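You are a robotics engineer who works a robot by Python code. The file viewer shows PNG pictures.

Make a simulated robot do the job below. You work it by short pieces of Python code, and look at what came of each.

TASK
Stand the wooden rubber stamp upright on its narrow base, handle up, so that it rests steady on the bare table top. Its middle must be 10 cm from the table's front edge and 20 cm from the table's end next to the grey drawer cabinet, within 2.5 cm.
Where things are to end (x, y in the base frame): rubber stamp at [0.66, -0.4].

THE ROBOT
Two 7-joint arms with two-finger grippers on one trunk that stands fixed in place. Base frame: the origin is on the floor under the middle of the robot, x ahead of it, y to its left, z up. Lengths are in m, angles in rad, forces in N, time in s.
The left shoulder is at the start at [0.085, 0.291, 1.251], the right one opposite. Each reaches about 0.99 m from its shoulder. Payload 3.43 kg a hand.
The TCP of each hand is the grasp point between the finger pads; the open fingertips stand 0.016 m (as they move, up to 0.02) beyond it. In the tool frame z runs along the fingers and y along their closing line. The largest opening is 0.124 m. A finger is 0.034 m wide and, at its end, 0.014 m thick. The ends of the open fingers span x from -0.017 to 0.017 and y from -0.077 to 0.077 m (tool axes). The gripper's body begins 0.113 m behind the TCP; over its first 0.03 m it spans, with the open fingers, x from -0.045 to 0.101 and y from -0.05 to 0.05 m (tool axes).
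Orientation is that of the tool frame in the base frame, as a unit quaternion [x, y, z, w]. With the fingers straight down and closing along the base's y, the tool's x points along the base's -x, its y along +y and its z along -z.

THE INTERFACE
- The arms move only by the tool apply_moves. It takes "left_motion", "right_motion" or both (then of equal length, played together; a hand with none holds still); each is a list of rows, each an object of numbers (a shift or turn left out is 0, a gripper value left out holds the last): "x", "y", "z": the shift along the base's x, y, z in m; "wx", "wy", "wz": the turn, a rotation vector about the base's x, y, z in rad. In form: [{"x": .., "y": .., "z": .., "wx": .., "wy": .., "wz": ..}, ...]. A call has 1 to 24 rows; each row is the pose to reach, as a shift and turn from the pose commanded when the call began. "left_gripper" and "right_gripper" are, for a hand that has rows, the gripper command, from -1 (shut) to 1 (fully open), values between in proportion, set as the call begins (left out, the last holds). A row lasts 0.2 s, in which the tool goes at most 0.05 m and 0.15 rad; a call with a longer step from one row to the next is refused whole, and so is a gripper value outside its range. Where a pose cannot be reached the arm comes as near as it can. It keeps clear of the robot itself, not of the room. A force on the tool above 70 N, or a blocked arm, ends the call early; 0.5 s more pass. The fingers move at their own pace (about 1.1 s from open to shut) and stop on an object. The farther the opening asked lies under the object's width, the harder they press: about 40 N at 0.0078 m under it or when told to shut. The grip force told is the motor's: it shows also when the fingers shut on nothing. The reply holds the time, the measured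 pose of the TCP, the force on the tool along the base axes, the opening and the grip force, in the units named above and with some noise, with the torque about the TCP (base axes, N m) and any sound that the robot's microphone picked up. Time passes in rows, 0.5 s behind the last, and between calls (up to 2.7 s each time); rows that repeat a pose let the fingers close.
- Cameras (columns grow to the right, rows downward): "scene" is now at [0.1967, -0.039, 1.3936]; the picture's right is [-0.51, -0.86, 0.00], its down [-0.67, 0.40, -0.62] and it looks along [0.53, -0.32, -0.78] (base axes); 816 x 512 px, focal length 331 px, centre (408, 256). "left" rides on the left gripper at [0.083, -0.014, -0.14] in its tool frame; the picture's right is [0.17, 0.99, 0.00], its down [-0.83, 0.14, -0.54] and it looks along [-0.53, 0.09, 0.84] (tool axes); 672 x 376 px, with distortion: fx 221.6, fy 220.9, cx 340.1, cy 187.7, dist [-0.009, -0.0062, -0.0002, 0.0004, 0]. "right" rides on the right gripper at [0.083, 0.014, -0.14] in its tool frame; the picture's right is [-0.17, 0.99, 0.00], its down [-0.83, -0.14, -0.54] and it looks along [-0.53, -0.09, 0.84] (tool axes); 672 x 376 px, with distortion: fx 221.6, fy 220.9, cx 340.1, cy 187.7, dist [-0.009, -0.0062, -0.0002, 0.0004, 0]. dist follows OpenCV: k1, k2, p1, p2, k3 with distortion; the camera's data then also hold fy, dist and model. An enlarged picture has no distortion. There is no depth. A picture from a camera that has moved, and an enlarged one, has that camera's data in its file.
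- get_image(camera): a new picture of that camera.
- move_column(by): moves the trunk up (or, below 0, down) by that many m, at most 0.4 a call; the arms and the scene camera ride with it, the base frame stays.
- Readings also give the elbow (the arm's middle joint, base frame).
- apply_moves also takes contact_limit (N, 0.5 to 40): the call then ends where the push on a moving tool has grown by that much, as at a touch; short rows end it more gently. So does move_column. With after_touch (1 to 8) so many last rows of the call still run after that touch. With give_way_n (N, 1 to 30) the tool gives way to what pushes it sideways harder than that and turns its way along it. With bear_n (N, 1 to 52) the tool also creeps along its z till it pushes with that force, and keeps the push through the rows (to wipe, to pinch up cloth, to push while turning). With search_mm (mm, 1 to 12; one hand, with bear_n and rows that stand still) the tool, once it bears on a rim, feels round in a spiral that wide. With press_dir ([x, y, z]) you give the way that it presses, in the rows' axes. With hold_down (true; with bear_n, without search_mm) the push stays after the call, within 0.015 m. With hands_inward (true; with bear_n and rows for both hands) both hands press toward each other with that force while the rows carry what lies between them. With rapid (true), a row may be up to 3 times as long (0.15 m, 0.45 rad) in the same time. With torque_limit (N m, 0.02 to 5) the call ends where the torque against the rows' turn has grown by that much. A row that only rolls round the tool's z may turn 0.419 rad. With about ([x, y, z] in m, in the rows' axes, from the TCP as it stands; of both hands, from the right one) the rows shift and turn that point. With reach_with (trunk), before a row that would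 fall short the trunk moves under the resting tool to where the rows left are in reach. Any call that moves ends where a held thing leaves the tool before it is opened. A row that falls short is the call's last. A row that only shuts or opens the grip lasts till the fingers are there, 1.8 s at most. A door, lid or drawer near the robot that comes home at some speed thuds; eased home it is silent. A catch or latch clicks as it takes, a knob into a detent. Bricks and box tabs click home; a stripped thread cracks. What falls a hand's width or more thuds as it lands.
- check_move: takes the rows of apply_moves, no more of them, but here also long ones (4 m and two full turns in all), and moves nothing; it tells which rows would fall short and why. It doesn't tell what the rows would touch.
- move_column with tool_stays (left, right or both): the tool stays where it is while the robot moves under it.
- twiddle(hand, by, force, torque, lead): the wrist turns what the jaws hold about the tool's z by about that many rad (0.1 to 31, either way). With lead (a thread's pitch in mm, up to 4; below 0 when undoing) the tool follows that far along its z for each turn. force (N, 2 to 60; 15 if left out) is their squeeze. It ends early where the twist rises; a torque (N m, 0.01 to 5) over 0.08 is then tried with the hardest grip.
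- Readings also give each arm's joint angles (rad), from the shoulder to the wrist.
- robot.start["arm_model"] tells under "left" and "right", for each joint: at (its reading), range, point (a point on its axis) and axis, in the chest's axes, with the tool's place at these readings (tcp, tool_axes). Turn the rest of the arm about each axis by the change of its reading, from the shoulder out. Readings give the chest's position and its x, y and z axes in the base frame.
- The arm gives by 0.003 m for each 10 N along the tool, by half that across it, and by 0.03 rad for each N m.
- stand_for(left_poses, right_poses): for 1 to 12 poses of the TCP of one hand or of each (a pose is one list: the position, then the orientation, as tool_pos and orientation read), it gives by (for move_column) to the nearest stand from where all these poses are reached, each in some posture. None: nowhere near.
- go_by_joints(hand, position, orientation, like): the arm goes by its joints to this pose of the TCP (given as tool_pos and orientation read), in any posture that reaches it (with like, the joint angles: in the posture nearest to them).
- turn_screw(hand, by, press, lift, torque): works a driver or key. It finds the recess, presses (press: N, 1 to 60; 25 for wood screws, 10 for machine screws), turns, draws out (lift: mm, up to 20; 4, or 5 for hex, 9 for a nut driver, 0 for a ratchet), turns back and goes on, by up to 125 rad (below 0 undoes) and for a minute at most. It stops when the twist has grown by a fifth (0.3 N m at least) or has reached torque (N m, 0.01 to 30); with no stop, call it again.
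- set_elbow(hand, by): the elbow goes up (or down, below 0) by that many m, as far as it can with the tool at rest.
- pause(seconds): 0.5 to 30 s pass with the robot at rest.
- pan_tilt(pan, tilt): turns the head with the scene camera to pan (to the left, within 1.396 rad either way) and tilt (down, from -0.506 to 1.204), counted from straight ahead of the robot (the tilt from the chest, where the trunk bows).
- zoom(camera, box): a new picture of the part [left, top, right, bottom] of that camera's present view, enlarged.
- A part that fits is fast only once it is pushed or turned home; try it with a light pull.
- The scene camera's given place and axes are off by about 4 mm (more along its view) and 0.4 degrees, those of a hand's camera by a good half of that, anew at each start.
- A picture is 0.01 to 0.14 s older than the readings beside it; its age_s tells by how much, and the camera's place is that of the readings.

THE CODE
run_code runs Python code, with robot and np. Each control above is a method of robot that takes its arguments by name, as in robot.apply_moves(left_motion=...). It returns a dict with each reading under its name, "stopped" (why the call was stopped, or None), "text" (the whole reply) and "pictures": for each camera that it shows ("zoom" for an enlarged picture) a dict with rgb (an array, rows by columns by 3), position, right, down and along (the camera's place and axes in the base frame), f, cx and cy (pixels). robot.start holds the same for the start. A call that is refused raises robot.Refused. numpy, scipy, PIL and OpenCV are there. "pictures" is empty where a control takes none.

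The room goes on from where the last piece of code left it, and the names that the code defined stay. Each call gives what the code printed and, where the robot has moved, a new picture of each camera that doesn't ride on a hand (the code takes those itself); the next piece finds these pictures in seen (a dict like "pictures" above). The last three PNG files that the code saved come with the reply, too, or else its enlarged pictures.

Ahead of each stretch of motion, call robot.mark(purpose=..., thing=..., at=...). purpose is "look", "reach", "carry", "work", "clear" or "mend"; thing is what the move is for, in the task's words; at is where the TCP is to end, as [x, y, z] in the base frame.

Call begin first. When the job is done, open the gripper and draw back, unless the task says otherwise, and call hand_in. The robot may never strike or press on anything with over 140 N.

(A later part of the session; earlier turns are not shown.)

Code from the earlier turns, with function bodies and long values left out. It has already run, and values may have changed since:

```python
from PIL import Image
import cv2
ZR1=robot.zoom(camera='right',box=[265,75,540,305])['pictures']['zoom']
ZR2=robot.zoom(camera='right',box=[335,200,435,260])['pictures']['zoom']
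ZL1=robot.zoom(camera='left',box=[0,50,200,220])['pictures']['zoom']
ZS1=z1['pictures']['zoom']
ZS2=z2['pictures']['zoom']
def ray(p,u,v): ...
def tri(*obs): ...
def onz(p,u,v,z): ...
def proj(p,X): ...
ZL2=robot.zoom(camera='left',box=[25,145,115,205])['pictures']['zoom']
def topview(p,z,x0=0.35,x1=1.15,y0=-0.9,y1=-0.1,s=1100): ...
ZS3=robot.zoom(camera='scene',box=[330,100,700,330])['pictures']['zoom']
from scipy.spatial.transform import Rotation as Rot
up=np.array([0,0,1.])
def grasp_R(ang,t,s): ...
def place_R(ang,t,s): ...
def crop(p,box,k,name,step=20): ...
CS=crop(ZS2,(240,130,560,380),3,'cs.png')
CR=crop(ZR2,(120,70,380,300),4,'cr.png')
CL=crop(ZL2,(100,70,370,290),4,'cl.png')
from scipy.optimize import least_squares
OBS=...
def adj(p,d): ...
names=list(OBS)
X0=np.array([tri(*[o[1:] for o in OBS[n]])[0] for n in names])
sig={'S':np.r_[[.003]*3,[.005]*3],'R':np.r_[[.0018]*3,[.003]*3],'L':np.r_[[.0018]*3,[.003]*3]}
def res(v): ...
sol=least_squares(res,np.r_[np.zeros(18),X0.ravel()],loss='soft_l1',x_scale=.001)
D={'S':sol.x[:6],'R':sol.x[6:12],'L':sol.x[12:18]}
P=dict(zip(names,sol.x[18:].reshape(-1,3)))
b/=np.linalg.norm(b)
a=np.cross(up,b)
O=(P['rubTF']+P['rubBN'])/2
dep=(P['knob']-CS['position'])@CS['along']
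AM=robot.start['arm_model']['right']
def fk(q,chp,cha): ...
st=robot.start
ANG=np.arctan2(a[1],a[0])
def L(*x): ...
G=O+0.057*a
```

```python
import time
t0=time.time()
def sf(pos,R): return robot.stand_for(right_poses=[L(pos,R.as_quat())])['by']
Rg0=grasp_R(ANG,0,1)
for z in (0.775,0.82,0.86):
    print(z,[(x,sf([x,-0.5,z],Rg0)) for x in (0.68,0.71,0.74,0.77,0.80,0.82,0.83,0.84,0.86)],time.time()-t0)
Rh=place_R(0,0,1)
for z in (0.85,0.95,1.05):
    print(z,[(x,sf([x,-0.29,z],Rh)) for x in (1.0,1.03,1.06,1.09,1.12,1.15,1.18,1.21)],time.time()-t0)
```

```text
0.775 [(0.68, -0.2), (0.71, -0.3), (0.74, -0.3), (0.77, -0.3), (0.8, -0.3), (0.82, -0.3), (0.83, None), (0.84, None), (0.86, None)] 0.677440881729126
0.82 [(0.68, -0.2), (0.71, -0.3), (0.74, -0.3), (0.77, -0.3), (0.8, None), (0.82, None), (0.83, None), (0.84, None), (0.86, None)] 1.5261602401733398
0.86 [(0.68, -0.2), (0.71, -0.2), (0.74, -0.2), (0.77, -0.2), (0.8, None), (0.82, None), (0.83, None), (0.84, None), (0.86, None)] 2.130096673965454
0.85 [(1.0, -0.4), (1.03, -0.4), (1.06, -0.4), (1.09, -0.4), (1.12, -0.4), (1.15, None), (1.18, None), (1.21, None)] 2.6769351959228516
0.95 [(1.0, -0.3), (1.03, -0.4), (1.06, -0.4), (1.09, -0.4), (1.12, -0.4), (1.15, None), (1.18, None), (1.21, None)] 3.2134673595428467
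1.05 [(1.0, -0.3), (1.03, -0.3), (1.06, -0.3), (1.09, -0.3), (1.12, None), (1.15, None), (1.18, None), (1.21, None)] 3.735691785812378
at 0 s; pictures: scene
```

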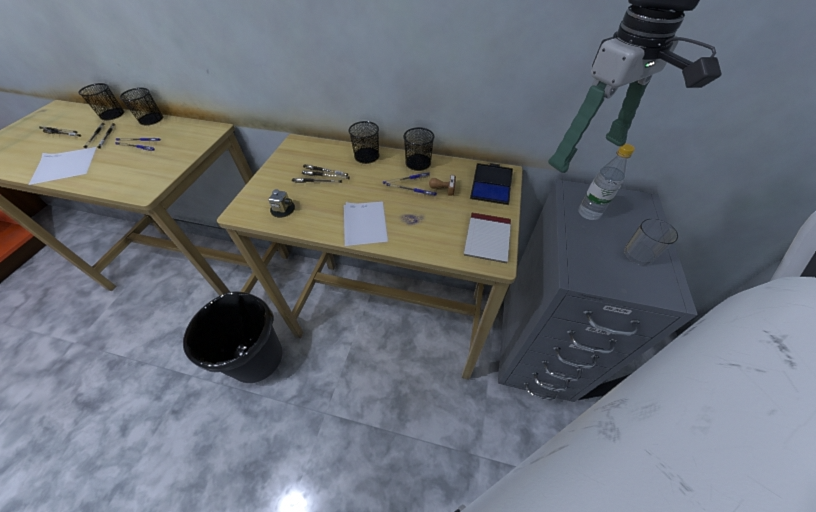

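```python
RNG=np.array(AM['range'])
def chest(x,z,pitch): return np.array([x,0,z]),Rot.from_rotvec([0,np.radians(pitch),0]).as_matrix().T
def ik(pos,R,ch,q0,w=1e-3,m=0.03):
    def f(q):
        p,M,_=fk(q,*ch);return np.r_[p-pos,0.25*(Rot.from_matrix(M)*R.inv()).as_rotvec(),w*(q-q0)]
    s=least_squares(f,np.clip(q0,RNG[:,0]+m+1e-4,RNG[:,1]-m-1e-4),bounds=(RNG[:,0]+m,RNG[:,1]-m),max_nfev=60)
    return s.x,np.linalg.norm(s.fun[:6])
rng=np.random.default_rng(0)
ch=chest(.125,.96,45)
for r in (0,10):
  Rg=Rot.from_rotvec(-a*np.radians(r))*grasp_R(ANG,0,1)
  for i in range(10):
    q,e=ik(G,Rg,ch,rng.uniform(RNG[:,0],RNG[:,1]))
    if e<.03: print(r,q.round(2),round(e,4),fk(q,*ch)[2][3])
def cm(rows):
    return robot.check_move(right_motion=rows)['text']
def row(d,w=(0,0,0)): return dict(zip(('x','y','z','wx','wy','wz'),L(d,w)))
p0=np.array(st['right_tool_pos'])
for tgt in([.62,-.46,1.15],[.66,-.46,1.15],[.70,-.46,1.15]):
  for yaw in (ANG+np.pi,ANG-np.pi):
    print(tgt,yaw,cm([row((tgt-p0)*s,[0,0,yaw*s]) for s in np.linspace(0,1,13)[1:]]))
```

```text
0 [ 2.74  0.25  2.54  0.57  1.15  1.06 -0.21] 0.0225 [ 0.4905 -0.4027  1.0608]
0 [ 2.26  0.32  0.32  0.39 -0.79 -1.98  2.66] 0.0 [ 0.5024 -0.4219  0.9409]
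0 [ 2.7   0.32 -2.54  0.46 -1.38  0.87 -2.35] 0.0297 [ 0.4972 -0.3954  1.0461]
0 [ 2.7   0.32 -2.54  0.46 -1.38  0.87 -2.35] 0.0297 [ 0.4971 -0.3954  1.0461]
0 [ 2.39  0.22 -0.19  0.13  0.86 -1.81  1.19] 0.0001 [ 0.5145 -0.3705  0.9894]
10 [-0.42  2.54  1.2   0.87 -1.44  0.18 -2.21] 0.0291 [ 0.4551 -0.4855  1.0527]
10 [ 2.76  0.12  2.3   0.69  1.14  0.82 -0.24] 0.0 [ 0.496  -0.3619  1.0752]
10 [ 2.    0.29  0.03  0.91  0.   -1.98  1.99] 0.0166 [ 0.496  -0.4009  0.8474]
10 [-0.42  2.54  1.2   0.87 -1.44  0.18 -2.21] 0.0291 [ 0.4551 -0.4855  1.0527]
10 [ 2.23  0.31  0.36  0.46 -1.15 -1.98  2.97] 0.0112 [ 0.503  -0.4191  0.9289]
10 [-0.42  2.54  1.2   0.87 -1.44  0.18 -2.21] 0.0291 [ 0.4551 -0.4855  1.0527]
[0.62, -0.46, 1.15] 4.0209429527183485 every row is in reach
[0.62, -0.46, 1.15] -2.2622423544612373 right hand would fall short: row 5, 6, 7, 8, 9, 10, 11, 12 (row 5: joint 5, 7 at its end (1 is at the shoulder); short by 0.006 m and 0.07 rad; another posture of the arm reaches the last pose; with reach_with the robot looks for a place from which the rows are in reach)
[0.66, -0.46, 1.15] 4.0209429527183485 right hand would fall short: row 12 (row 12: joint 2, 5 at its end (1 is at the shoulder); short by 0.021 m and 0.332 rad; another posture of the arm reaches the last pose; with reach_with the robot looks for a place from which the rows are in reach)
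[0.66, -0.46, 1.15] -2.2622423544612373 right hand would fall short: row 5, 6, 7, 8, 9, 10, 11, 12 (row 5: joint 5, 7 at its end (1 is at the shoulder); short by 0.005 m and 0.052 rad; another posture of the arm reaches the last pose; with reach_with the robot looks for a place from which the rows are in reach)
[0.7, -0.46, 1.15] 4.0209429527183485 right hand would fall short: row 10, 11, 12 (row 10: joint 2, 5 at its end (1 is at the shoulder); short by 0.013 m and 0.157 rad; another posture of the arm reaches the last pose; with reach_with the robot looks for a place from which the rows are in reach)
[0.7, -0.46, 1.15] -2.2622423544612373 right hand would fall short: row 6, 7, 8, 9, 10, 11, 12 (row 6: joint 5, 7 at its end (1 is at the shoulder); short by 0.022 m and 0.192 rad; another posture of the arm reaches the last pose; with reach_with the robot looks for a place from which the rows are in reach)
at 0 s; pictures: scene
```

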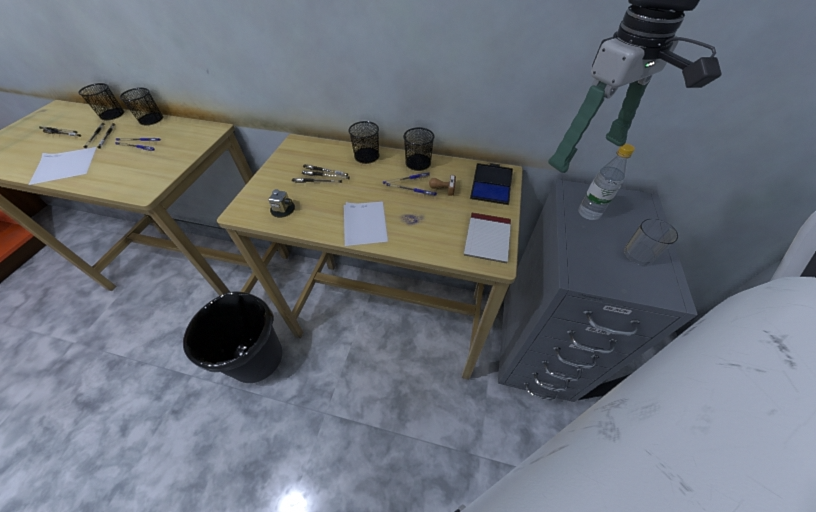

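```python
c0=np.array([0.1,-0.33,1.0])
chs=(np.array(st['chest position']),np.array(st['chest axes']))
from scipy.optimize import minimize
s=minimize(lambda q:-np.linalg.norm(fk(q,*chs)[0]-fk(q,*chs)[2][1]),[2,.3,0,.3,0,0,0],bounds=RNG);print(s.x,s.fun);RM=-s.fun
s=minimize(lambda q:-np.linalg.norm(fk(q,*chs)[2][5]-fk(q,*chs)[2][1]),[2,.3,0,.3,0,0,0],bounds=RNG);print(s.x,s.fun)
for ph in range(-60,61,10):
    d=np.array([np.cos(np.radians(ph)),0,np.sin(np.radians(ph))]);R=place_R(0,-np.radians(ph),1)
    lo,hi=0.9,1.6
    for k in range(9):
        mid=(lo+hi)/2
        if sf(c0+mid*d,R) is None:hi=mid
        else:lo=mid
    print(ph,c0+lo*d,sf(c0+lo*d,R))
print(cm([row(G-p0,[0,0,ANG+np.pi])]))
```

```text
[ 2.1157 -0.4014  0.0218  0.1731 -0.0002 -0.0901 -0.0003] -0.9878401460195032
[ 2.1179 -0.4014  0.0511  0.1732 -0.0002  0.      0.    ] -0.742822566774155
-60 [ 0.6566 -0.33    0.0359] -0.4
-50 [ 0.813  -0.33    0.1503] -0.4
-40 [ 0.9423 -0.33    0.2932] -0.4
-30 [ 1.0393 -0.33    0.4577] -0.4
-20 [ 1.0999 -0.33    0.6361] -0.4
-10 [ 1.125  -0.33    0.8193] -0.4
0 [ 1.1135 -0.33    1.    ] -0.4
10 [ 1.0765 -0.33    1.1722] -0.3
20 [ 1.0292 -0.33    1.3382] -0.2
30 [ 0.9872 -0.33    1.5122] 0.0
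40 [ 0.9277 -0.33    1.6945] 0.1
50 [ 0.8367 -0.33    1.878 ] 0.1
60 [ 0.7024 -0.33    2.0435] 0.1
right hand would fall short: row 1 (row 1: joint 2 at its end (1 is at the shoulder); short by 0.158 m and 1.326 rad; the last pose is in reach with the trunk moved by -0.2 m; with reach_with the robot looks for a place from which the rows are in reach)
at 0 s; pictures: scene
```

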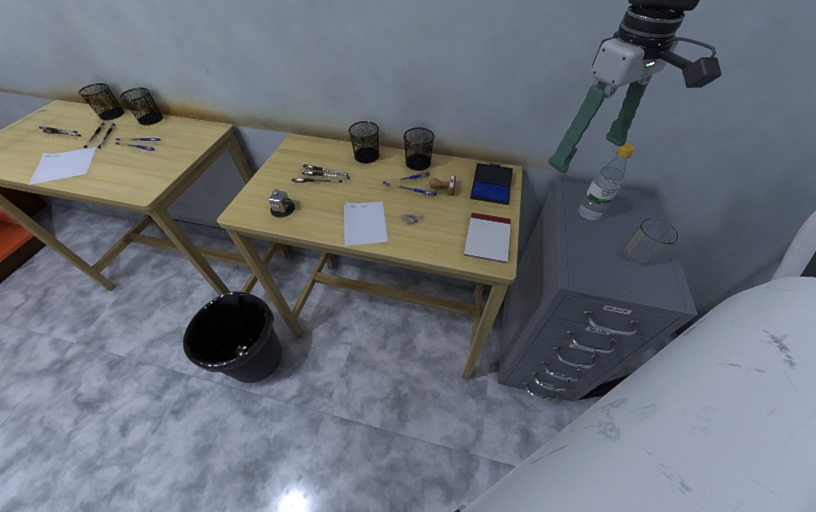

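```python
def margin(q): return float(np.min(np.minimum(q-RNG[:,0],RNG[:,1]-q)))
def ikbest(pos,R,ch,q0):
    mid=RNG.mean(1);half=(RNG[:,1]-RNG[:,0])/2
    def f(q):
        p,M,_=fk(q,*ch);mm=half-np.abs(q-mid)
        return np.r_[p-pos,0.25*(Rot.from_matrix(M)*R.inv()).as_rotvec(),0.004*np.exp(-mm/0.25)]
    s=least_squares(f,np.clip(q0,RNG[:,0]+.01,RNG[:,1]-.01),bounds=(RNG[:,0],RNG[:,1]),max_nfev=150)
    return s.x,np.linalg.norm(s.fun[:6])
seeds={'A':[-0.3,2.4,0.8,0.9,-1.0,1.2,-1.5],'A2':[-1.0,2.4,0.2,0.9,-0.3,1.6,-1.0],'B':[2.6,.3,2.0,.8,1.0,1.2,-.3]}
for drop,pitch in((.2,30.4),(.3,30.4),(.3,45),(.38,30.4)):
  ch=chest(.0675+.255*drop,1.261-drop,pitch)
  for t in (0,10):
    for n,s0 in seeds.items():
        q,e=ikbest(G,grasp_R(ANG,np.radians(t),1),ch,np.array(s0))
        print(drop,pitch,t,n,q.round(2),round(e,4),round(margin(q),2),fk(q,*ch)[2][3])
```

```text
0.2 30.4 0 A [-0.87  2.57  1.22  0.71 -1.37  0.27 -2.29] 0.0429 0.0 [ 0.4719 -0.4752  1.0979]
0.2 30.4 0 A2 [-0.87  2.57  1.22  0.71 -1.37  0.27 -2.29] 0.0429 0.0 [ 0.4719 -0.4752  1.0979]
0.2 30.4 0 B [ 2.3   0.27  2.57  0.49  1.06  0.98 -0.26] 0.0146 0.0 [ 0.5004 -0.4089  1.0983]
0.2 30.4 10 A [-0.89  2.57  1.32  0.77 -1.47  0.07 -2.27] 0.0657 0.0 [ 0.473  -0.4744  1.0929]
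0.2 30.4 10 A2 [-0.89  2.57  1.32  0.77 -1.47  0.07 -2.27] 0.0657 0.0 [ 0.473  -0.4744  1.0929]
0.2 30.4 10 B [ 2.3   0.19  2.57  0.5   0.92  1.12 -0.33] 0.0221 0.0 [ 0.5079 -0.3826  1.0981]
0.3 30.4 0 A [-0.65  2.57  1.06  0.79 -1.47  0.42 -2.27] 0.0375 0.0 [ 0.4801 -0.4771  1.0642]
0.3 30.4 0 A2 [-0.65  2.57  1.06  0.79 -1.47  0.42 -2.27] 0.0375 0.0 [ 0.4801 -0.4771  1.0642]
0.3 30.4 0 B [ 2.5   0.26  2.57  0.61  1.15  1.1  -0.23] 0.0085 0.0 [ 0.5099 -0.4066  1.0699]
0.3 30.4 10 A [-0.62  2.57  1.    0.91 -1.47  0.35 -2.19] 0.0624 0.0 [ 0.4766 -0.4778  1.0725]
0.3 30.4 10 A2 [-0.62  2.57  1.    0.91 -1.47  0.35 -2.19] 0.0624 0.0 [ 0.4766 -0.4778  1.0725]
0.3 30.4 10 B [ 2.5   0.18  2.57  0.63  0.99  1.23 -0.32] 0.0152 0.0 [ 0.5178 -0.3782  1.0709]
0.3 45 0 A [-0.39  2.57  1.06  0.79 -1.47  0.42 -2.27] 0.0399 0.0 [ 0.4765 -0.477   1.0615]
0.3 45 0 A2 [-0.39  2.57  1.06  0.79 -1.47  0.42 -2.27] 0.0399 0.0 [ 0.4765 -0.477   1.0615]
0.3 45 0 B [ 2.76  0.26  2.57  0.6   1.15  1.1  -0.23] 0.0107 0.0 [ 0.5065 -0.4062  1.0672]
0.3 45 10 A [-0.36  2.57  1.01  0.91 -1.47  0.34 -2.19] 0.0647 0.0 [ 0.473  -0.4778  1.0697]
0.3 45 10 A2 [-0.36  2.57  1.01  0.91 -1.47  0.34 -2.19] 0.0647 0.0 [ 0.473  -0.4778  1.0697]
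0.3 45 10 B [ 2.76  0.18  2.57  0.63  0.99  1.23 -0.32] 0.0174 0.0 [ 0.5143 -0.3776  1.0683]
0.38 30.4 0 A [-0.45  2.57  0.87  0.9  -1.47  0.57 -2.22] 0.0426 0.0 [ 0.4723 -0.4799  1.0411]
0.38 30.4 0 A2 [-0.45  2.57  0.87  0.9  -1.47  0.57 -2.22] 0.0426 0.0 [ 0.4723 -0.4799  1.0411]
0.38 30.4 0 B [ 2.67  0.25  2.57  0.7   1.19  1.18 -0.23] 0.0111 0.0 [ 0.5076 -0.4018  1.0458]
0.38 30.4 10 A [-0.42  2.57  0.85  1.02 -1.47  0.48 -2.16] 0.0688 0.0 [ 0.4678 -0.4804  1.048 ]
0.38 30.4 10 A2 [-0.69  2.57  0.34  0.37  1.47  2.01  0.19] 0.0848 0.0 [ 0.5004 -0.4915  0.9566]
0.38 30.4 10 B [ 2.66  0.17  2.57  0.73  1.01  1.31 -0.34] 0.017 0.0 [ 0.5156 -0.3716  1.0473]
at 0 s; pictures: none, as the robot has not moved
```

```python
PT=np.array(AM['point']);AX=np.array(AM['axis']);AX/=np.linalg.norm(AX,axis=1)[:,None];AT=np.array(AM['at']);TCP0=np.array(AM['tcp']);TA=np.array(AM['tool_axes']).T
KK=[np.array([[0,-k[2],k[1]],[k[2],0,-k[0]],[-k[1],k[0],0]]) for k in AX]
def fkb(Q,ch):
    n=len(Q);R=np.tile(np.array(ch[1]).T,(n,1,1));t=np.tile(np.array(ch[0],float),(n,1));ps=[];ax=[]
    for i in range(7):
        ps.append(R@PT[i]+t);ax.append(R@AX[i]);d=(Q[:,i]-AT[i])[:,None,None]
        r=np.eye(3)+np.sin(d)*KK[i]+(1-np.cos(d))*(KK[i]@KK[i])
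        t=t+np.einsum('nij,nj->ni',R,PT[i]-r@PT[i]);R=R@r
    return R@TCP0+t,R@TA,np.stack(ps,1),np.stack(ax,1)
def ikall(pos,R,ch,n=600,Q=None,it=80):
    if Q is None:Q=rng.uniform(RNG[:,0],RNG[:,1],(n,7))
    for k in range(it):
        p,M,ps,ax=fkb(Q,ch)
        e=np.c_[pos-p,.25*(R*Rot.from_matrix(M).inv()).as_rotvec()]
        J=np.concatenate([np.cross(ax,p[:,None]-ps),.25*ax],2).transpose(0,2,1)
        dq=np.einsum('nji,nj->ni',J,np.linalg.solve(J@J.transpose(0,2,1)+(1e-2 if k<15 else 1e-4)*np.eye(6),e[...,None])[...,0])
        dq/=np.maximum(1,np.abs(dq).max(1)/.5)[:,None]
        Q=np.clip(Q+dq,RNG[:,0],RNG[:,1])
    ok=np.linalg.norm(e,axis=1)<3e-4;Q=Q[ok];el=ps[ok,3]
    m=np.minimum(Q-RNG[:,0],RNG[:,1]-Q).min(1);o=np.argsort(-m)
    return Q[o],m[o],el[o]
def show(res,sep=1.2,mx=5):
    got=[]
    for q,m,el in zip(*res):
        if all(np.abs(q-g).max()>sep for g in got):
            got.append(q);print('    ',q.round(2),round(m,2),el.round(2))
            if len(got)>=mx:break
for drop in(.2,.3,.38):
  ch=chest(.0675+.255*drop,1.261-drop,35)
  for t,r in ((0,0),(10,0),(0,12),(10,12)):
    print(drop,t,r);show(ikall(G,Rot.from_rotvec(-a*np.radians(r))*grasp_R(ANG,np.radians(t),1),ch))
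```

```text
0.2 0 0
     [ 1.98  0.35  0.19  0.3  -0.82 -1.73  2.69] 0.27 [ 0.49 -0.43  1.01]
     [ 1.98  0.23 -0.08  0.31  0.82 -1.74  1.25] 0.27 [ 0.51 -0.38  1.01]
0.2 10 0
     [ 1.99  0.23 -0.19  0.29  0.39 -1.77  1.67] 0.24 [ 0.51 -0.37  1.01]
0.2 0 12
     [ 2.42  0.03  2.15  0.81  1.06  0.53 -0.28] 0.41 [ 0.51 -0.33  1.12]
     [ 2.43  0.45 -2.29  0.73 -1.19  0.43 -2.11] 0.27 [ 0.49 -0.44  1.12]
     [ 1.82  0.25 -0.31  0.63  1.31 -1.84  0.9 ] 0.16 [ 0.5  -0.38  0.95]
     [ 1.6   0.27  0.08  1.05 -0.03 -1.88  2.04] 0.13 [ 0.46 -0.39  0.87]
     [ 1.92  0.37  0.1   0.45 -1.45 -1.64 -2.97] 0.02 [ 0.49 -0.43  0.99]
0.2 10 12
     [ 2.37  0.06  2.22  0.6   1.04  0.81 -0.16] 0.35 [ 0.51 -0.34  1.1 ]
     [ 1.91  0.18 -0.38  0.42  1.2  -1.73  1.04] 0.27 [ 0.51 -0.35  0.98]
     [ 1.79  0.28  0.12  0.7  -0.9  -1.88  2.84] 0.12 [ 0.49 -0.4   0.94]
0.3 0 0
     [ 2.23  0.21 -0.26  0.06  1.16 -1.85  0.89] 0.03 [ 0.54 -0.36  1.  ]
0.3 10 0
     [ 2.19  0.19 -0.42  0.11  0.92 -1.91  1.15] 0.08 [ 0.54 -0.35  0.98]
     [ 2.2   0.33  0.12  0.15 -0.93 -1.94  2.84] 0.07 [ 0.52 -0.42  0.99]
0.3 0 12
     [ 2.62 -0.02  2.13  0.96  1.13  0.61 -0.34] 0.34 [ 0.52 -0.31  1.1 ]
     [ 2.66  0.48 -2.37  0.89 -1.28  0.5  -2.09] 0.19 [ 0.48 -0.45  1.09]
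0.3 10 12
     [ 2.58 -0.02  2.19  0.83  1.08  0.84 -0.26] 0.38 [ 0.52 -0.31  1.08]
     [ 2.55  0.26 -2.55  0.56 -1.42  0.65 -2.24] 0.02 [ 0.52 -0.37  1.06]
0.38 0 0
0.38 10 0
0.38 0 12
     [ 2.75 -0.02  2.11  0.97  1.23  0.71 -0.31] 0.22 [ 0.51 -0.31  1.06]
     [ 2.81  0.45 -2.46  0.9  -1.36  0.61 -2.14] 0.1 [ 0.48 -0.44  1.06]
0.38 10 12
     [ 2.74 -0.02  2.24  0.89  1.09  0.97 -0.31] 0.23 [ 0.52 -0.31  1.06]
at 0 s; pictures: none, as the robot has not moved
```

```python
ch=chest(.0675+.051,1.061,35)
def fam(res):
    Q,m,el=res;k=(np.abs(Q[:,2])<1.3)&(Q[:,1]<1.3);return Q[k],m[k],el[k]
print('grasp');show(fam(ikall(G,Rg0,ch)),.35,8)
print('grasp+5cm');show(fam(ikall(G+[0,0,.05],Rg0,ch)),.35,8)
for yaw in(-45,-30,-15):
    print('place',yaw);show(fam(ikall(np.array([.65,-.395,.806]),place_R(np.radians(yaw),0,1),ch)),.4,5)
for H,r in(([.80,-.485,.87],12),([.79,-.48,.87],18),([.81,-.49,.88],10)):
    Rh=Rot.from_rotvec(-a*np.radians(r))*Rg0
    print('hover',H,r);show(fam(ikall(np.array(H),Rh,ch)),.5,4)
    print('pre');show(fam(ikall(np.array(H)+[0,0,.2],Rh,chs)),.5,4)
S1=adj(ZS1,D['S']);R1=adj(ZR1,D['R'])
print('cup rim',tri((S1,341,19),(R1,293,342)))
c=tri((S1,341,19),(R1,293,342))[0];print(np.linalg.norm(onz(S1,391,21,c[2])-c))
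```

```text
grasp
     [ 1.97  0.35  0.2   0.31 -0.82 -1.74  2.69] 0.27 [ 0.49 -0.43  1.01]
     [ 1.99  0.23 -0.08  0.3   0.82 -1.73  1.24] 0.26 [ 0.51 -0.37  1.01]
     [ 1.84  0.27 -0.05  0.6   0.47 -1.87  1.58] 0.14 [ 0.5  -0.39  0.95]
     [ 1.83  0.29  0.24  0.61 -0.46 -1.87  2.35] 0.14 [ 0.49 -0.41  0.95]
     [ 1.8   0.27  0.08  0.68  0.1  -1.89  1.89] 0.12 [ 0.49 -0.4   0.94]
grasp+5cm
     [ 2.07  0.23 -0.15  0.27  0.84 -1.81  1.22] 0.2 [ 0.51 -0.38  1.04]
     [ 2.06  0.35  0.22  0.28 -0.84 -1.81  2.71] 0.19 [ 0.49 -0.43  1.04]
     [ 1.91  0.28 -0.1   0.6   0.48 -1.95  1.57] 0.06 [ 0.5  -0.4   0.98]
     [ 1.91  0.28  0.25  0.61 -0.46 -1.95  2.35] 0.06 [ 0.5  -0.41  0.98]
     [ 1.87  0.28  0.13  0.69 -0.11 -1.96  2.06] 0.05 [ 0.5  -0.4   0.97]
place -45
     [ 0.67 -0.12 -0.34  2.05  1.15 -0.16  2.57] 0.28 [ 0.19 -0.23  0.67]
place -30
     [ 0.51 -0.1  -0.15  2.2   0.71 -0.36  2.7 ] 0.3 [ 0.13 -0.25  0.67]
     [ 0.61  0.22 -0.46  2.19  1.12 -0.42  2.78] 0.22 [ 0.16 -0.36  0.67]
place -15
     [ 0.49 -0.35  0.4   2.27 -0.21 -0.49  2.96] 0.04 [ 0.12 -0.17  0.68]
hover [0.8, -0.485, 0.87] 12
pre
     [ 2.02  0.17 -0.23  0.32  1.16 -1.72  1.  ] 0.29 [ 0.47 -0.35  1.25]
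     [ 1.91  0.28  0.24  0.57 -0.99 -1.88  2.86] 0.12 [ 0.45 -0.4   1.21]
     [ 1.82  0.27 -0.25  0.76  0.65 -1.92  1.5 ] 0.08 [ 0.45 -0.39  1.18]
     [ 1.76  0.26 -0.01  0.88  0.02 -1.92  2.01] 0.08 [ 0.45 -0.39  1.16]
hover [0.79, -0.48, 0.87] 18
pre
     [ 1.64  0.27 -0.03  1.1   0.01 -1.95  2.05] 0.06 [ 0.43 -0.39  1.11]
     [ 1.67  0.22  0.18  1.05 -0.53 -1.96  2.45] 0.05 [ 0.44 -0.38  1.12]
     [ 1.67  0.31 -0.25  1.05  0.53 -1.96  1.66] 0.05 [ 0.43 -0.4   1.13]
hover [0.81, -0.49, 0.88] 10
pre
     [ 2.04  0.19 -0.19  0.32  0.84 -1.72  1.27] 0.28 [ 0.47 -0.36  1.26]
     [ 2.03  0.31  0.09  0.36 -0.82 -1.75  2.74] 0.26 [ 0.45 -0.41  1.26]
     [ 1.87  0.26  0.07  0.68 -0.28 -1.87  2.25] 0.13 [ 0.45 -0.39  1.2 ]
     [ 1.86  0.26 -0.09  0.69  0.22 -1.87  1.84] 0.13 [ 0.45 -0.39  1.19]
cup rim (array([ 0.9464, -0.5198,  0.8437]), [0.0023, 0.0023])
0.04593698333311049
at 0 s; pictures: none, as the robot has not moved
```

```python
drop=.17;ch=chest(.0675+.245*drop,1.261-drop,35)
Rh=Rot.from_rotvec(-a*np.radians(8))*Rg0
H=np.array([.815,-.494,.85])
for n,(p,R,c_) in dict(grasp=(G,Rg0,ch),up=(G+[0,0,.05],Rg0,ch),hover=(H,Rh,ch),pre=(H+[0,0,drop],Rh,chs)).items():
    print(n);r_=fam(ikall(p,R,c_));show(r_,.4,5)
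Qp=r_[0];qpre=Qp[np.argmin(np.abs(Qp[:,4]-.3))]
q0=np.array(st['right_joint angles'])
q1,e=ik(np.array([.54,-.48,1.09]),Rot.from_quat([0,1,0,0]),chs,q0);print(q1,e)
for qs in(q0,q1):
    Q=qs+np.linspace(0,1,11)[:,None]*(qpre-qs)
    p,M,ps,_=fkb(Q,chs)
    for i in range(11):print(p[i].round(2),'z',M[i,:,2].round(2),'x',M[i,:,0].round(2),'el',ps[i,3].round(2),'wr',ps[i,5].round(2),'wall',round(1.10-p[i,:2]@[.717,-.697],2))
    print()
```

```text
grasp
     [ 1.92  0.33  0.15  0.35 -0.56 -1.69  2.46] 0.32 [ 0.48 -0.42  1.02]
     [ 1.92  0.24 -0.    0.35  0.56 -1.69  1.48] 0.32 [ 0.5  -0.38  1.02]
     [ 1.82  0.27  0.07  0.55  0.15 -1.78  1.85] 0.23 [ 0.48 -0.39  0.98]
up
     [ 2.01  0.34  0.16  0.3  -0.65 -1.74  2.55] 0.26 [ 0.49 -0.42  1.05]
     [ 2.02  0.24 -0.07  0.29  0.65 -1.74  1.39] 0.26 [ 0.5  -0.38  1.05]
     [ 1.89  0.27  0.01  0.56  0.25 -1.86  1.76] 0.15 [ 0.49 -0.39  1.  ]
     [ 1.89  0.29  0.16  0.56 -0.24 -1.86  2.17] 0.15 [ 0.49 -0.4   1.  ]
hover
     [ 2.01  0.21 -0.27  0.37  1.28 -1.81  0.87] 0.19 [ 0.5  -0.36  1.04]
     [ 1.91  0.28  0.39  0.58 -1.13 -1.95  2.94] 0.06 [ 0.49 -0.41  1.01]
     [ 1.73  0.27  0.04  0.95  0.07 -1.96  1.95] 0.05 [ 0.47 -0.4   0.95]
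     [ 1.75  0.24  0.22  0.91 -0.41 -1.96  2.31] 0.04 [ 0.48 -0.39  0.95]
     [ 1.76  0.3  -0.13  0.9   0.48 -1.96  1.63] 0.04 [ 0.48 -0.4   0.96]
pre
     [ 1.93  0.21 -0.09  0.37  0.59 -1.67  1.49] 0.34 [ 0.46 -0.37  1.22]
     [ 1.93  0.31  0.06  0.37 -0.59 -1.67  2.54] 0.34 [ 0.45 -0.41  1.22]
     [ 1.84  0.27  0.05  0.57 -0.19 -1.76  2.17] 0.25 [ 0.45 -0.39  1.18]
[-0.052   2.3586  0.4857  1.7538 -1.1846  0.5742  2.2873] 2.7916330913900938e-06
[ 0.46 -0.54  1.07] z [-0. -0. -1.] x [-1.  0.  0.] el [ 0.18 -0.61  1.44] wr [ 0.46 -0.54  1.32] wall 0.39
[ 0.56 -0.6   1.11] z [ 0.42  0.02 -0.91] x [-0.9   0.13 -0.41] el [ 0.14 -0.65  1.39] wr [ 0.45 -0.61  1.34] wall 0.28
[ 0.62 -0.69  1.17] z [ 0.73 -0.06 -0.69] x [-0.64  0.32 -0.7 ] el [ 0.12 -0.67  1.33] wr [ 0.44 -0.67  1.34] wall 0.17
[ 0.65 -0.79  1.21] z [ 0.86 -0.24 -0.45] x [-0.29  0.49 -0.82] el [ 0.12 -0.68  1.26] wr [ 0.44 -0.73  1.32] wall 0.08
[ 0.66 -0.87  1.21] z [ 0.84 -0.44 -0.3 ] x [ 0.05  0.62 -0.78] el [ 0.14 -0.67  1.2 ] wr [ 0.45 -0.77  1.29] wall 0.02
[ 0.66 -0.93  1.17] z [ 0.73 -0.62 -0.29] x [ 0.33  0.7  -0.64] el [ 0.18 -0.65  1.14] wr [ 0.48 -0.78  1.25] wall -0.03
[ 0.68 -0.94  1.11] z [ 0.59 -0.69 -0.42] x [ 0.52  0.72 -0.46] el [ 0.24 -0.62  1.11] wr [ 0.53 -0.77  1.21] wall -0.04
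[ 0.71 -0.89  1.04] z [ 0.46 -0.65 -0.61] x [ 0.63  0.72 -0.29] el [ 0.3  -0.57  1.09] wr [ 0.6  -0.74  1.19] wall -0.04
[ 0.76 -0.79  0.99] z [ 0.35 -0.5  -0.79] x [ 0.67  0.72 -0.16] el [ 0.36 -0.52  1.1 ] wr [ 0.67 -0.67  1.19] wall 0.0
[ 0.8  -0.65  0.98] z [ 0.24 -0.29 -0.93] x [ 0.67  0.74 -0.06] el [ 0.42 -0.45  1.14] wr [ 0.74 -0.58  1.21] wall 0.07
[ 0.81 -0.49  1.02] z [ 0.11 -0.09 -0.99] x [ 0.64  0.77 -0.  ] el [ 0.45 -0.38  1.19] wr [ 0.79 -0.47  1.26] wall 0.17

[ 0.54 -0.48  1.09] z [ 0.  0. -1.] x [-1. -0. -0.] el [ 0.26 -0.55  1.47] wr [ 0.54 -0.48  1.34] wall 0.38
[ 0.62 -0.58  1.16] z [ 0.44  0.01 -0.9 ] x [-0.89  0.15 -0.44] el [ 0.2  -0.61  1.44] wr [ 0.51 -0.58  1.38] wall 0.25
[ 0.66 -0.7   1.24] z [ 0.75 -0.11 -0.65] x [-0.59  0.33 -0.74] el [ 0.14 -0.65  1.39] wr [ 0.48 -0.67  1.4 ] wall 0.14
[ 0.65 -0.83  1.28] z [ 0.87 -0.31 -0.39] x [-0.2   0.49 -0.85] el [ 0.12 -0.67  1.32] wr [ 0.44 -0.75  1.38] wall 0.05
[ 0.62 -0.94  1.27] z [ 0.81 -0.54 -0.23] x [ 0.16  0.59 -0.79] el [ 0.12 -0.68  1.24] wr [ 0.42 -0.81  1.33] wall -0.0
[ 0.6  -1.01  1.21] z [ 0.66 -0.71 -0.25] x [ 0.45  0.63 -0.64] el [ 0.15 -0.66  1.17] wr [ 0.44 -0.84  1.27] wall -0.03
[ 0.61 -1.02  1.11] z [ 0.5  -0.77 -0.4 ] x [ 0.63  0.64 -0.45] el [ 0.2  -0.63  1.12] wr [ 0.49 -0.83  1.21] wall -0.05
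[ 0.65 -0.96  1.02] z [ 0.37 -0.7  -0.61] x [ 0.71  0.64 -0.29] el [ 0.27 -0.59  1.09] wr [ 0.56 -0.79  1.17] wall -0.03
[ 0.72 -0.84  0.96] z [ 0.29 -0.52 -0.8 ] x [ 0.74  0.66 -0.16] el [ 0.35 -0.53  1.1 ] wr [ 0.65 -0.71  1.16] wall 0.0
[ 0.78 -0.67  0.97] z [ 0.21 -0.3  -0.93] x [ 0.71  0.7  -0.07] el [ 0.41 -0.46  1.13] wr [ 0.73 -0.6   1.19] wall 0.07
[ 0.81 -0.49  1.02] z [ 0.11 -0.09 -0.99] x [ 0.64  0.77 -0.  ] el [ 0.45 -0.38  1.19] wr [ 0.79 -0.47  1.26] wall 0.17
at 0 s; pictures: none, as the robot has not moved
```

```python
nW=np.array([.717,-.697,0])
def pathinfo(qa,qb):
    Q=qa+np.linspace(0,1,15)[:,None]*(qb-qa);p,M,ps,_=fkb(Q,chs)
    d=p[-1]-p[0];s=np.clip((p-p[0])@d/(d@d),0,1)
    dev=np.linalg.norm(p-p[0]-s[:,None]*d,axis=1).max()
    r=Rot.from_matrix(M)
    return p,M,ps,dev,np.linalg.norm(np.diff(p,axis=0),axis=1).sum(),(r[1:]*r[:-1].inv()).magnitude().sum()
Ppre=H+[0,0,drop]
def cost(q):
    p,M,ps,dev,ln,rot=pathinfo(q0,q)
    pen=max(0,dev-.12)+max(0,.31-(1.10-p[-1]@nW))+max(0,min(p[0,2],p[-1,2])-.02-p[:,2].min())+max(0,1.03-p[-1,2])+.2*max(0,q[1]-1.0)
    return ln+np.linalg.norm(Ppre-p[-1])+.12*(rot+(Rh*Rot.from_matrix(M[-1]).inv()).magnitude())+.03*(np.linalg.norm(q-qpre)+np.linalg.norm(q-q0))+8*pen
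best=[]
for i in range(8):
    s=minimize(cost,(q0+qpre)/2+rng.normal(0,.4,7),bounds=RNG+[.25,-.25],method='SLSQP');best.append((s.fun,s.x))
best.sort(key=lambda x:x[0])
for f_,q in best[:4]:print(f_,q)
qmid=best[0][1]
p,M,ps,dev,ln,rot=pathinfo(q0,qmid);print(dev,ln,rot)
for i in range(0,15,2):print(p[i].round(2),'z',M[i,:,2].round(2),'x',M[i,:,0].round(2),'el',ps[i,3].round(2),'wr',ps[i,5].round(2),'wall',round(1.10-p[i]@nW,2))
Pm,Rm=p[-1],Rot.from_matrix(M[-1])
q=qmid
for s in np.linspace(0,1,11)[1:]:
    q,e=ik(Pm+(Ppre-Pm)*s,Rot.from_rotvec((Rh*Rm.inv()).as_rotvec()*s)*Rm,chs,q);print(q.round(2),round(e,4),fk(q,*chs)[2][3])
```

```text
0.8538388587200796 [ 0.5024  0.997   0.5212  2.0148 -1.2161 -0.2617  2.6014]
0.8574963613708454 [ 0.5521  1.      0.4741  2.0387 -1.2161 -0.3089  2.6681]
0.8590654283430835 [ 0.4587  0.9908  0.5646  2.0282 -1.2161 -0.2115  2.3952]
0.865730775161127 [ 0.4794  0.9112  0.5856  2.0552 -1.2155 -0.3336  2.3049]
0.01507477836465086 0.14638210237299318 1.3612397950095345
[ 0.46 -0.54  1.07] z [-0. -0. -1.] x [-1.  0.  0.] el [ 0.18 -0.61  1.44] wr [ 0.46 -0.54  1.32] wall 0.39
[ 0.48 -0.54  1.06] z [ 0.13  0.08 -0.99] x [-0.99  0.09 -0.12] el [ 0.16 -0.64  1.39] wr [ 0.44 -0.56  1.3 ] wall 0.38
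[ 0.5  -0.54  1.05] z [ 0.26  0.14 -0.95] x [-0.95  0.21 -0.23] el [ 0.14 -0.66  1.34] wr [ 0.43 -0.58  1.28] wall 0.37
[ 0.52 -0.54  1.04] z [ 0.39  0.2  -0.9 ] x [-0.89  0.34 -0.31] el [ 0.12 -0.67  1.29] wr [ 0.42 -0.59  1.26] wall 0.36
[ 0.54 -0.53  1.04] z [ 0.51  0.23 -0.83] x [-0.8   0.48 -0.36] el [ 0.11 -0.68  1.23] wr [ 0.41 -0.59  1.24] wall 0.34
[ 0.56 -0.53  1.03] z [ 0.62  0.25 -0.74] x [-0.69  0.62 -0.37] el [ 0.1  -0.67  1.17] wr [ 0.4  -0.59  1.21] wall 0.33
[ 0.57 -0.53  1.03] z [ 0.72  0.25 -0.65] x [-0.57  0.75 -0.34] el [ 0.1  -0.65  1.11] wr [ 0.4  -0.59  1.19] wall 0.32
[ 0.59 -0.52  1.03] z [ 0.79  0.24 -0.56] x [-0.44  0.86 -0.26] el [ 0.11 -0.62  1.05] wr [ 0.4  -0.58  1.17] wall 0.31
[ 0.68  1.05  0.33  1.99 -1.26 -0.37  2.81] 0.0 [ 0.1411 -0.63    1.0751]
[ 0.92  0.98  0.18  1.92 -1.44 -0.51  2.97] 0.0025 [ 0.1942 -0.6129  1.0682]
[ 1.02  0.92  0.1   1.8  -1.44 -0.58  2.97] 0.0274 [ 0.2214 -0.5999  1.064 ]
[ 1.12  0.85  0.04  1.67 -1.44 -0.67  2.97] 0.0502 [ 0.2523 -0.5816  1.0598]
[ 1.22  0.74  0.02  1.53 -1.44 -0.83  2.97] 0.0696 [ 0.2899 -0.5519  1.0537]
[ 1.35  0.5   0.12  1.34 -1.44 -1.24  2.97] 0.0799 [ 0.3527 -0.4783  1.0456]
[ 1.5   0.1   0.59  1.35 -0.91 -1.98  2.18] 0.0 [ 0.414  -0.3485  1.0576]
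[ 1.57  0.18  0.44  1.14 -0.8  -1.94  2.32] 0.0 [ 0.4236 -0.3739  1.0854]
[ 1.68  0.25  0.28  0.89 -0.66 -1.88  2.41] 0.0 [ 0.436  -0.3937  1.1278]
[ 1.87  0.29  0.08  0.5  -0.42 -1.73  2.38] 0.0 [ 0.4507 -0.4023  1.1981]
at 0 s; pictures: none, as the robot has not moved
```

```python
S3=adj(ZS3,D['S'])
cabz=.735
CAB=np.array([onz(S3,*uv,cabz)[:2] for uv in((507,419),(808,476),(725,208),(499,178))]);print(CAB)
e1=np.array([.7071,.7071]);e2=np.array([.7071,-.7071]);c00=np.array([.44,-.481])
TAB=np.array([c00,c00+e2*.45,c00+e2*.45+e1*.9,c00+e1*.9])
def dprism(p,poly,z):
    d=-cv2.pointPolygonTest((poly*1000).astype('f4'),(float(p[0]*1000),float(p[1]*1000)),True)/1000
    return np.hypot(max(d,0),max(p[2]-z,0))
def clear(q,c_):
    p,M,ps=fk(q,*c_)
    pts=np.r_[np.linspace(ps[3],ps[4],8),np.linspace(ps[4],ps[5],3),np.linspace(ps[5],p-M[:,2]*.15,3)]
    return round(min(dprism(x,TAB,.75) for x in pts),3),round(min(dprism(x,CAB,.75) for x in pts),3)
def cost2(q): return cost(q)+3*max(0,-.45-q[4])+3*max(0,q[1]-.6)
best=[]
for i in range(6):
    s=minimize(cost2,qmid+rng.normal(0,.3,7),bounds=RNG+[.3,-.3],method='SLSQP');best.append((s.fun,s.x))
best.sort(key=lambda x:x[0])
for f_,q in best[:4]:print(f_,q)
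qmid=best[0][1]
p,M,ps,dev,ln,rot=pathinfo(q0,qmid);print(dev,ln,rot)
for i in range(0,15,2):print(p[i].round(2),'z',M[i,:,2].round(2),'x',M[i,:,0].round(2),'el',ps[i,3].round(2),'wr',ps[i,5].round(2),'wall',round(1.10-p[i]@nW,2))
Pm,Rm=p[-1],Rot.from_matrix(M[-1])
def sim(q,poses,c_):
    for pp,R in poses:
        q,e=ik(pp,R,c_,q);print(pp.round(3),q.round(2),round(e,4),fk(q,*c_)[2][3].round(2),clear(q,c_))
    return q
def lerp(pa,Ra,pb,Rb,ss): return [(pa+(pb-pa)*s,Rot.from_rotvec((Rb*Ra.inv()).as_rotvec()*s)*Ra) for s in ss]
q=sim(qmid,lerp(Pm-[0,0,drop],Rm,G+[0,0,.06],Rg0,np.linspace(0,1,11)),ch)
```

```text
[[ 0.3811 -0.5572]
 [ 0.1779 -0.7631]
 [ 0.4693 -1.0603]
 [ 0.6716 -0.8498]]
1.0217201885044256 [ 0.5983  0.1334  0.3973  2.1376 -0.45   -0.7095  1.8736]
1.09458341442787 [ 0.501   0.6     0.0986  1.5944 -0.1949  0.7044  2.2836]
1.103276252212403 [ 0.144   0.5967  0.5796  2.0029 -0.45    0.1364  2.247 ]
1.1106566887871294 [ 0.1834  0.6     0.5115  1.8983 -0.4406  0.3944  2.0303]
0.040358621030504374 0.26909494310555493 2.2715791380133243
[ 0.46 -0.54  1.07] z [-0. -0. -1.] x [-1.  0.  0.] el [ 0.18 -0.61  1.44] wr [ 0.46 -0.54  1.32] wall 0.39
[ 0.5  -0.53  1.04] z [ 0.25  0.18 -0.95] x [-0.97  0.02 -0.25] el [ 0.15 -0.66  1.35] wr [ 0.44 -0.57  1.27] wall 0.38
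[ 0.54 -0.5   1.02] z [ 0.49  0.32 -0.81] x [-0.87  0.14 -0.47] el [ 0.12 -0.68  1.25] wr [ 0.42 -0.58  1.22] wall 0.36
[ 0.59 -0.48  1.02] z [ 0.7   0.37 -0.6 ] x [-0.71  0.33 -0.62] el [ 0.1  -0.66  1.15] wr [ 0.41 -0.57  1.17] wall 0.35
[ 0.62 -0.46  1.03] z [ 0.86  0.34 -0.38] x [-0.51  0.57 -0.65] el [ 0.09 -0.62  1.05] wr [ 0.41 -0.55  1.13] wall 0.33
[ 0.65 -0.46  1.05] z [ 0.96  0.22 -0.2 ] x [-0.29  0.78 -0.55] el [ 0.1  -0.55  0.96] wr [ 0.41 -0.51  1.09] wall 0.31
[ 0.66 -0.45  1.05] z [ 0.99  0.06 -0.1 ] x [-0.09  0.93 -0.35] el [ 0.12 -0.46  0.9 ] wr [ 0.42 -0.47  1.07] wall 0.31
[ 0.67 -0.44  1.04] z [ 0.99 -0.08 -0.11] x [ 0.07  1.   -0.07] el [ 0.14 -0.35  0.87] wr [ 0.43 -0.42  1.06] wall 0.31
[ 0.67  -0.439  0.867] [ 0.58  0.16  0.43  2.25 -0.48 -0.71  1.96] 0.0 [ 0.14 -0.36  0.7 ] (np.float64(0.133), np.float64(0.159))
[ 0.685 -0.445  0.864] [ 0.68  0.2   0.4   2.24 -0.57 -0.94  2.12] 0.0 [ 0.18 -0.38  0.71] (np.float64(0.144), np.float64(0.165))
[ 0.7   -0.451  0.861] [ 0.84  0.2   0.44  2.18 -0.88 -1.16  2.38] 0.0 [ 0.24 -0.38  0.72] (np.float64(0.141), np.float64(0.162))
[ 0.716 -0.457  0.857] [ 1.12 -0.13  0.71  2.1  -1.04 -1.45  2.1 ] 0.0 [ 0.33 -0.26  0.76] (np.float64(0.149), np.float64(0.214))
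[ 0.731 -0.463  0.854] [ 1.21 -0.1   0.66  1.99 -0.99 -1.64  2.14] 0.0 [ 0.36 -0.27  0.78] (np.float64(0.148), np.float64(0.233))
[ 0.746 -0.47   0.851] [ 1.3  -0.05  0.61  1.86 -0.93 -1.78  2.2 ] 0.0 [ 0.39 -0.29  0.8 ] (np.float64(0.145), np.float64(0.245))
[ 0.761 -0.476  0.848] [ 1.39  0.01  0.56  1.69 -0.87 -1.9   2.26] 0.0 [ 0.42 -0.31  0.83] (np.float64(0.144), np.float64(0.252))
[ 0.776 -0.482  0.845] [ 1.49  0.07  0.51  1.49 -0.81 -1.97  2.32] 0.0 [ 0.44 -0.33  0.86] (np.float64(0.148), np.float64(0.254))
[ 0.791 -0.488  0.841] [ 1.55  0.17  0.34  1.3  -0.45 -1.98  2.18] 0.0 [ 0.45 -0.37  0.88] (np.float64(0.151), np.float64(0.241))
[ 0.807 -0.494  0.838] [ 1.69  0.23  0.28  1.01 -0.39 -1.97  2.22] 0.0 [ 0.47 -0.39  0.93] (np.float64(0.186), np.float64(0.264))
[ 0.822 -0.5    0.835] [ 1.9   0.29  0.16  0.56 -0.28 -1.87  2.2 ] 0.0 [ 0.49 -0.41  1.01] (np.float64(0.235), np.float64(0.319))
at 0 s; pictures: none, as the robot has not moved
```

```python
for qq in ([.85,.15,.3,2.05,-.45,-1.3,1.9],[.95,.12,.3,1.95,-.45,-1.4,1.9],[1.0,.12,.3,1.95,-.45,-1.5,1.9],[1.1,.1,.3,1.85,-.45,-1.6,1.9]):
    p,M,ps,dev,ln,rot=pathinfo(q0,np.array(qq));print(qq,round(dev,3),round(ln,3),round(rot,2),round((Rg0*Rot.from_matrix(M[-1]).inv()).magnitude(),2),'minz',p[:,2].min().round(3),'wall',(1.10-p@nW).min().round(3),p[-1],M[-1,:,2],M[-1,:,0])
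```

```text
[0.85, 0.15, 0.3, 2.05, -0.45, -1.3, 1.9] 0.087 0.341 2.36 1.2 minz 1.016 wall 0.233 [ 0.7016 -0.4468  1.0156] [ 0.8563 -0.1933 -0.479 ] [ 0.1765  0.981  -0.0804]
[0.95, 0.12, 0.3, 1.95, -0.45, -1.4, 1.9] 0.121 0.395 2.44 1.09 minz 1.008 wall 0.201 [ 0.7233 -0.4439  1.0081] [ 0.8054 -0.1812 -0.5645] [ 0.1944  0.9802 -0.0373]
[1.0, 0.12, 0.3, 1.95, -0.45, -1.5, 1.9] 0.133 0.406 2.49 1.04 minz 1.021 wall 0.191 [ 0.7201 -0.4496  1.0214] [ 0.7731 -0.2044 -0.6005] [ 0.222   0.974  -0.0457]
[1.1, 0.1, 0.3, 1.85, -0.45, -1.6, 1.9] 0.166 0.466 2.57 0.94 minz 1.022 wall 0.164 [ 0.737  -0.4444  1.0216] [ 0.7125 -0.182  -0.6777] [ 0.2312  0.9728 -0.0183]
at 0 s; pictures: none, as the robot has not moved
```

```python
qmid=np.array([.82,.09,.33,2.07,-.42,-1.17,1.88])
p,M,ps,dev,ln,rot=pathinfo(q0,qmid);Pm,Rm=p[-1],Rot.from_matrix(M[-1])
print(Pm,dev,(1.10-p@nW).min(),p[:,2].min())
def rep(r):
    global last;last=r
    print({k:r[k] for k in r if k.startswith('right') or k in('stopped','time_s','chest position','left_tool_pos')})
    extra=[l for l in r['text'].split('\n') if not l.startswith(('left_','right_','time_s','chest pos'))];print(extra)
robot.mark(purpose='reach',thing='rubber stamp',at=L(Pm))
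r=robot.go_by_joints(hand='right',position=L(Pm),orientation=L(Rm.as_quat()),like=L(qmid));rep(r)
```

```text
[ 0.7063 -0.433   1.0274] 0.07307353195414608 0.24806015070144793 1.0274134052025907
{'stopped': None, 'time_s': 4.5, 'left_tool_pos': [0.4001, 0.371, 1.2448], 'right_tool_pos': [0.7061, -0.432, 1.028], 'right_orientation': [0.633, 0.541, 0.357, 0.423], 'right_force': [0.5, 0.1, -0.6], 'right_wrist_torque': [-0.02, -0.01, 0.0], 'right_gripper_width': 0.1242, 'right_finger_force': 0.1, 'right_joint angles': [0.892, 0.894, -0.309, 2.07, -0.415, -1.051, 2.861], 'right_elbow': [0.1998, -0.5822, 1.0272], 'chest position': [0.0674, 0.0001, 1.2615]}
['trunk travel left (down, up): [-0.407, 0.184]', 'chest axes: [[0.8624, 0.0001, -0.5062], [0.0, 1.0, 0.0], [0.5062, 0.0, 0.8624]]', 'head pan, tilt: [-0.538, 0.901]']
at 4 s; pictures: scene
```

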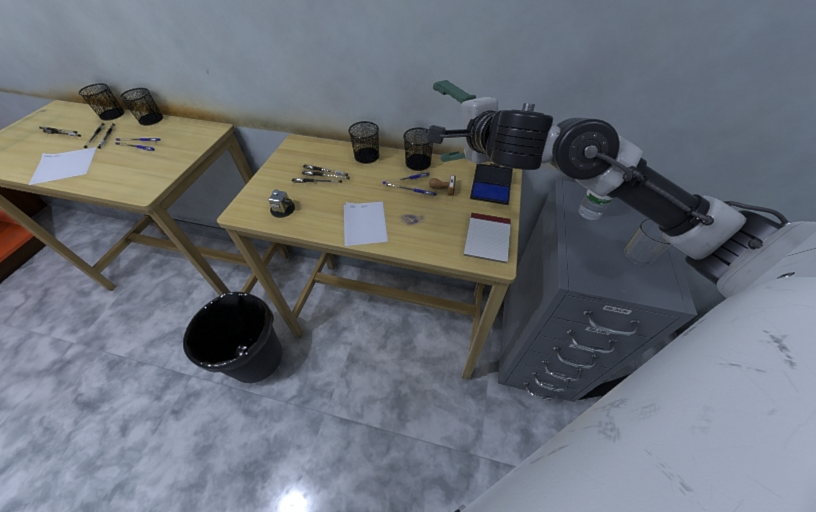

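```python
CP,CR_=Pm.copy(),Rm
def rows_to(poses): return [row(p-CP,(R*CR_.inv()).as_rotvec()) for p,R in poses]
print(cm(rows_to(lerp(Pm,Rm,Ppre,Rh,np.linspace(0,1,13)[1:]))))
q=sim(np.array(last['right_joint angles']),lerp(Pm,Rm,Ppre,Rh,np.linspace(0,1,13)[1:]),chs)
```

```text
every row is in reach
[ 0.715 -0.438  1.027] [ 0.95  0.71 -0.11  2.01 -0.8  -1.14  2.97] 0.0 [ 0.23 -0.54  0.99] (np.float64(0.322), np.float64(0.272))
[ 0.724 -0.443  1.026] [ 1.03  0.45  0.12  1.92 -1.15 -1.28  2.97] 0.0 [ 0.28 -0.46  0.96] (np.float64(0.269), np.float64(0.256))
[ 0.733 -0.448  1.026] [ 1.15  0.2   0.36  1.82 -1.37 -1.47  2.87] 0.0 [ 0.33 -0.38  0.96] (np.float64(0.262), np.float64(0.283))
[ 0.743 -0.453  1.025] [ 1.25  0.09  0.48  1.73 -1.37 -1.63  2.75] 0.0 [ 0.36 -0.34  0.98] (np.float64(0.28), np.float64(0.318))
[ 0.752 -0.458  1.024] [ 1.32  0.06  0.51  1.63 -1.33 -1.73  2.7 ] 0.0 [ 0.38 -0.33  1.  ] (np.float64(0.293), np.float64(0.339))
[ 0.761 -0.463  1.024] [ 1.39  0.07  0.51  1.52 -1.28 -1.81  2.7 ] 0.0 [ 0.39 -0.33  1.02] (np.float64(0.305), np.float64(0.352))
[ 0.77  -0.469  1.023] [ 1.45  0.09  0.49  1.39 -1.22 -1.86  2.71] 0.0 [ 0.41 -0.34  1.04] (np.float64(0.317), np.float64(0.364))
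[ 0.779 -0.474  1.022] [ 1.52  0.13  0.46  1.25 -1.16 -1.89  2.73] 0.0 [ 0.42 -0.35  1.07] (np.float64(0.333), np.float64(0.377))
[ 0.788 -0.479  1.022] [ 1.59  0.17  0.41  1.09 -1.09 -1.89  2.74] 0.0 [ 0.43 -0.37  1.09] (np.float64(0.353), np.float64(0.393))
[ 0.797 -0.484  1.021] [ 1.67  0.23  0.33  0.91 -0.99 -1.86  2.74] 0.0 [ 0.44 -0.39  1.12] (np.float64(0.38), np.float64(0.414))
[ 0.806 -0.489  1.021] [ 1.78  0.28  0.22  0.69 -0.85 -1.8   2.7 ] 0.0 [ 0.44 -0.4   1.16] (np.float64(0.417), np.float64(0.446))
[ 0.815 -0.494  1.02 ] [ 1.92  0.31  0.06  0.4  -0.57 -1.68  2.52] 0.0 [ 0.45 -0.41  1.22] (np.float64(0.419), np.float64(0.495))
at 4 s; pictures: scene
```

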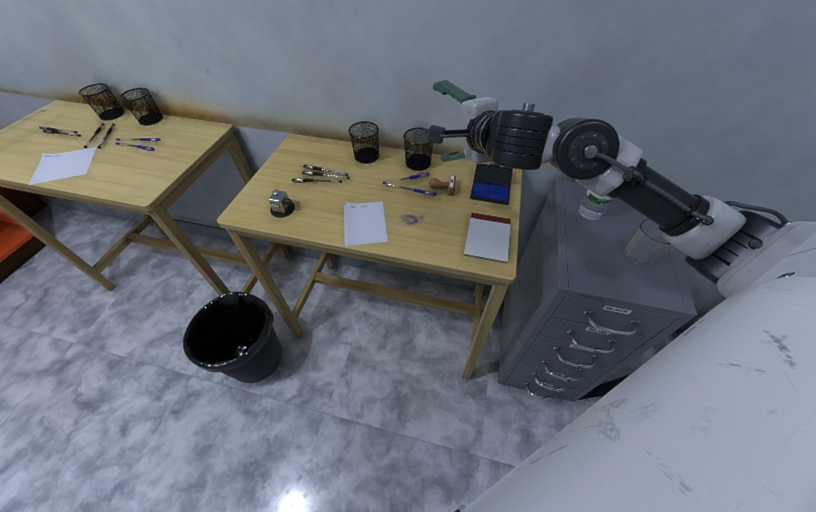

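```python
def ease(n):
    s=np.linspace(0,1,n+1)[1:];return .5*s+.5*(3*s*s-2*s**3)
def gv(w): return float(-1+2*w/.124)
def go(poses,**k):
    global CP,CR_
    r=robot.apply_moves(right_motion=rows_to(poses),**k);CP,CR_=poses[-1][0].copy(),poses[-1][1];rep(r);return r
robot.mark(purpose='reach',thing='rubber stamp',at=L(Ppre))
r=go(lerp(Pm,Rm,Ppre,Rh,ease(11)),right_gripper=gv(.042))
R2=robot.get_image(camera='right')['pictures']['right']
Image.fromarray(R2['rgb']).resize((1344,752),Image.LANCZOS).save('R2.png')
def zoom_at(cam,X,w):
    p=robot.get_image(camera=cam)['pictures'][cam];u,v=proj(p,X);h=w*p['rgb'].shape[0]/p['rgb'].shape[1]
    return robot.zoom(camera=cam,box=[int(u-w/2),int(v-h/2),int(u+w/2),int(v+h/2)])['pictures']['zoom']
ZR3=zoom_at('right',O+.04*a,112);Image.fromarray(ZR3['rgb']).resize((1344,756),Image.LANCZOS).save('ZR3.png')
```

```text
{'stopped': None, 'time_s': 7.5, 'left_tool_pos': [0.4003, 0.3706, 1.2448], 'right_tool_pos': [0.8148, -0.4938, 1.0197], 'right_orientation': [0.902, 0.426, 0.031, 0.066], 'right_force': [0.8, 0.4, -0.2], 'right_wrist_torque': [0.03, -0.01, 0.0], 'right_gripper_width': 0.0425, 'right_finger_force': 0.0, 'right_joint angles': [1.892, 0.295, 0.077, 0.459, -0.511, -1.712, 2.454], 'right_elbow': [0.4521, -0.4055, 1.2064], "right joints allow a turn about the tool's z of": [1.571, -5.585], 'chest position': [0.0676, -0.0002, 1.261]}
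["right joints allow a turn about the tool's z of: [1.571, -5.585]", 'trunk travel left (down, up): [-0.407, 0.184]', 'chest axes: [[0.8621, 0.0001, -0.5067], [0.0001, 1.0, 0.0002], [0.5067, -0.0002, 0.8621]]', 'head pan, tilt: [-0.538, 0.901]']
at 8 s; pictures: scene, R2.png, ZR3.png
```

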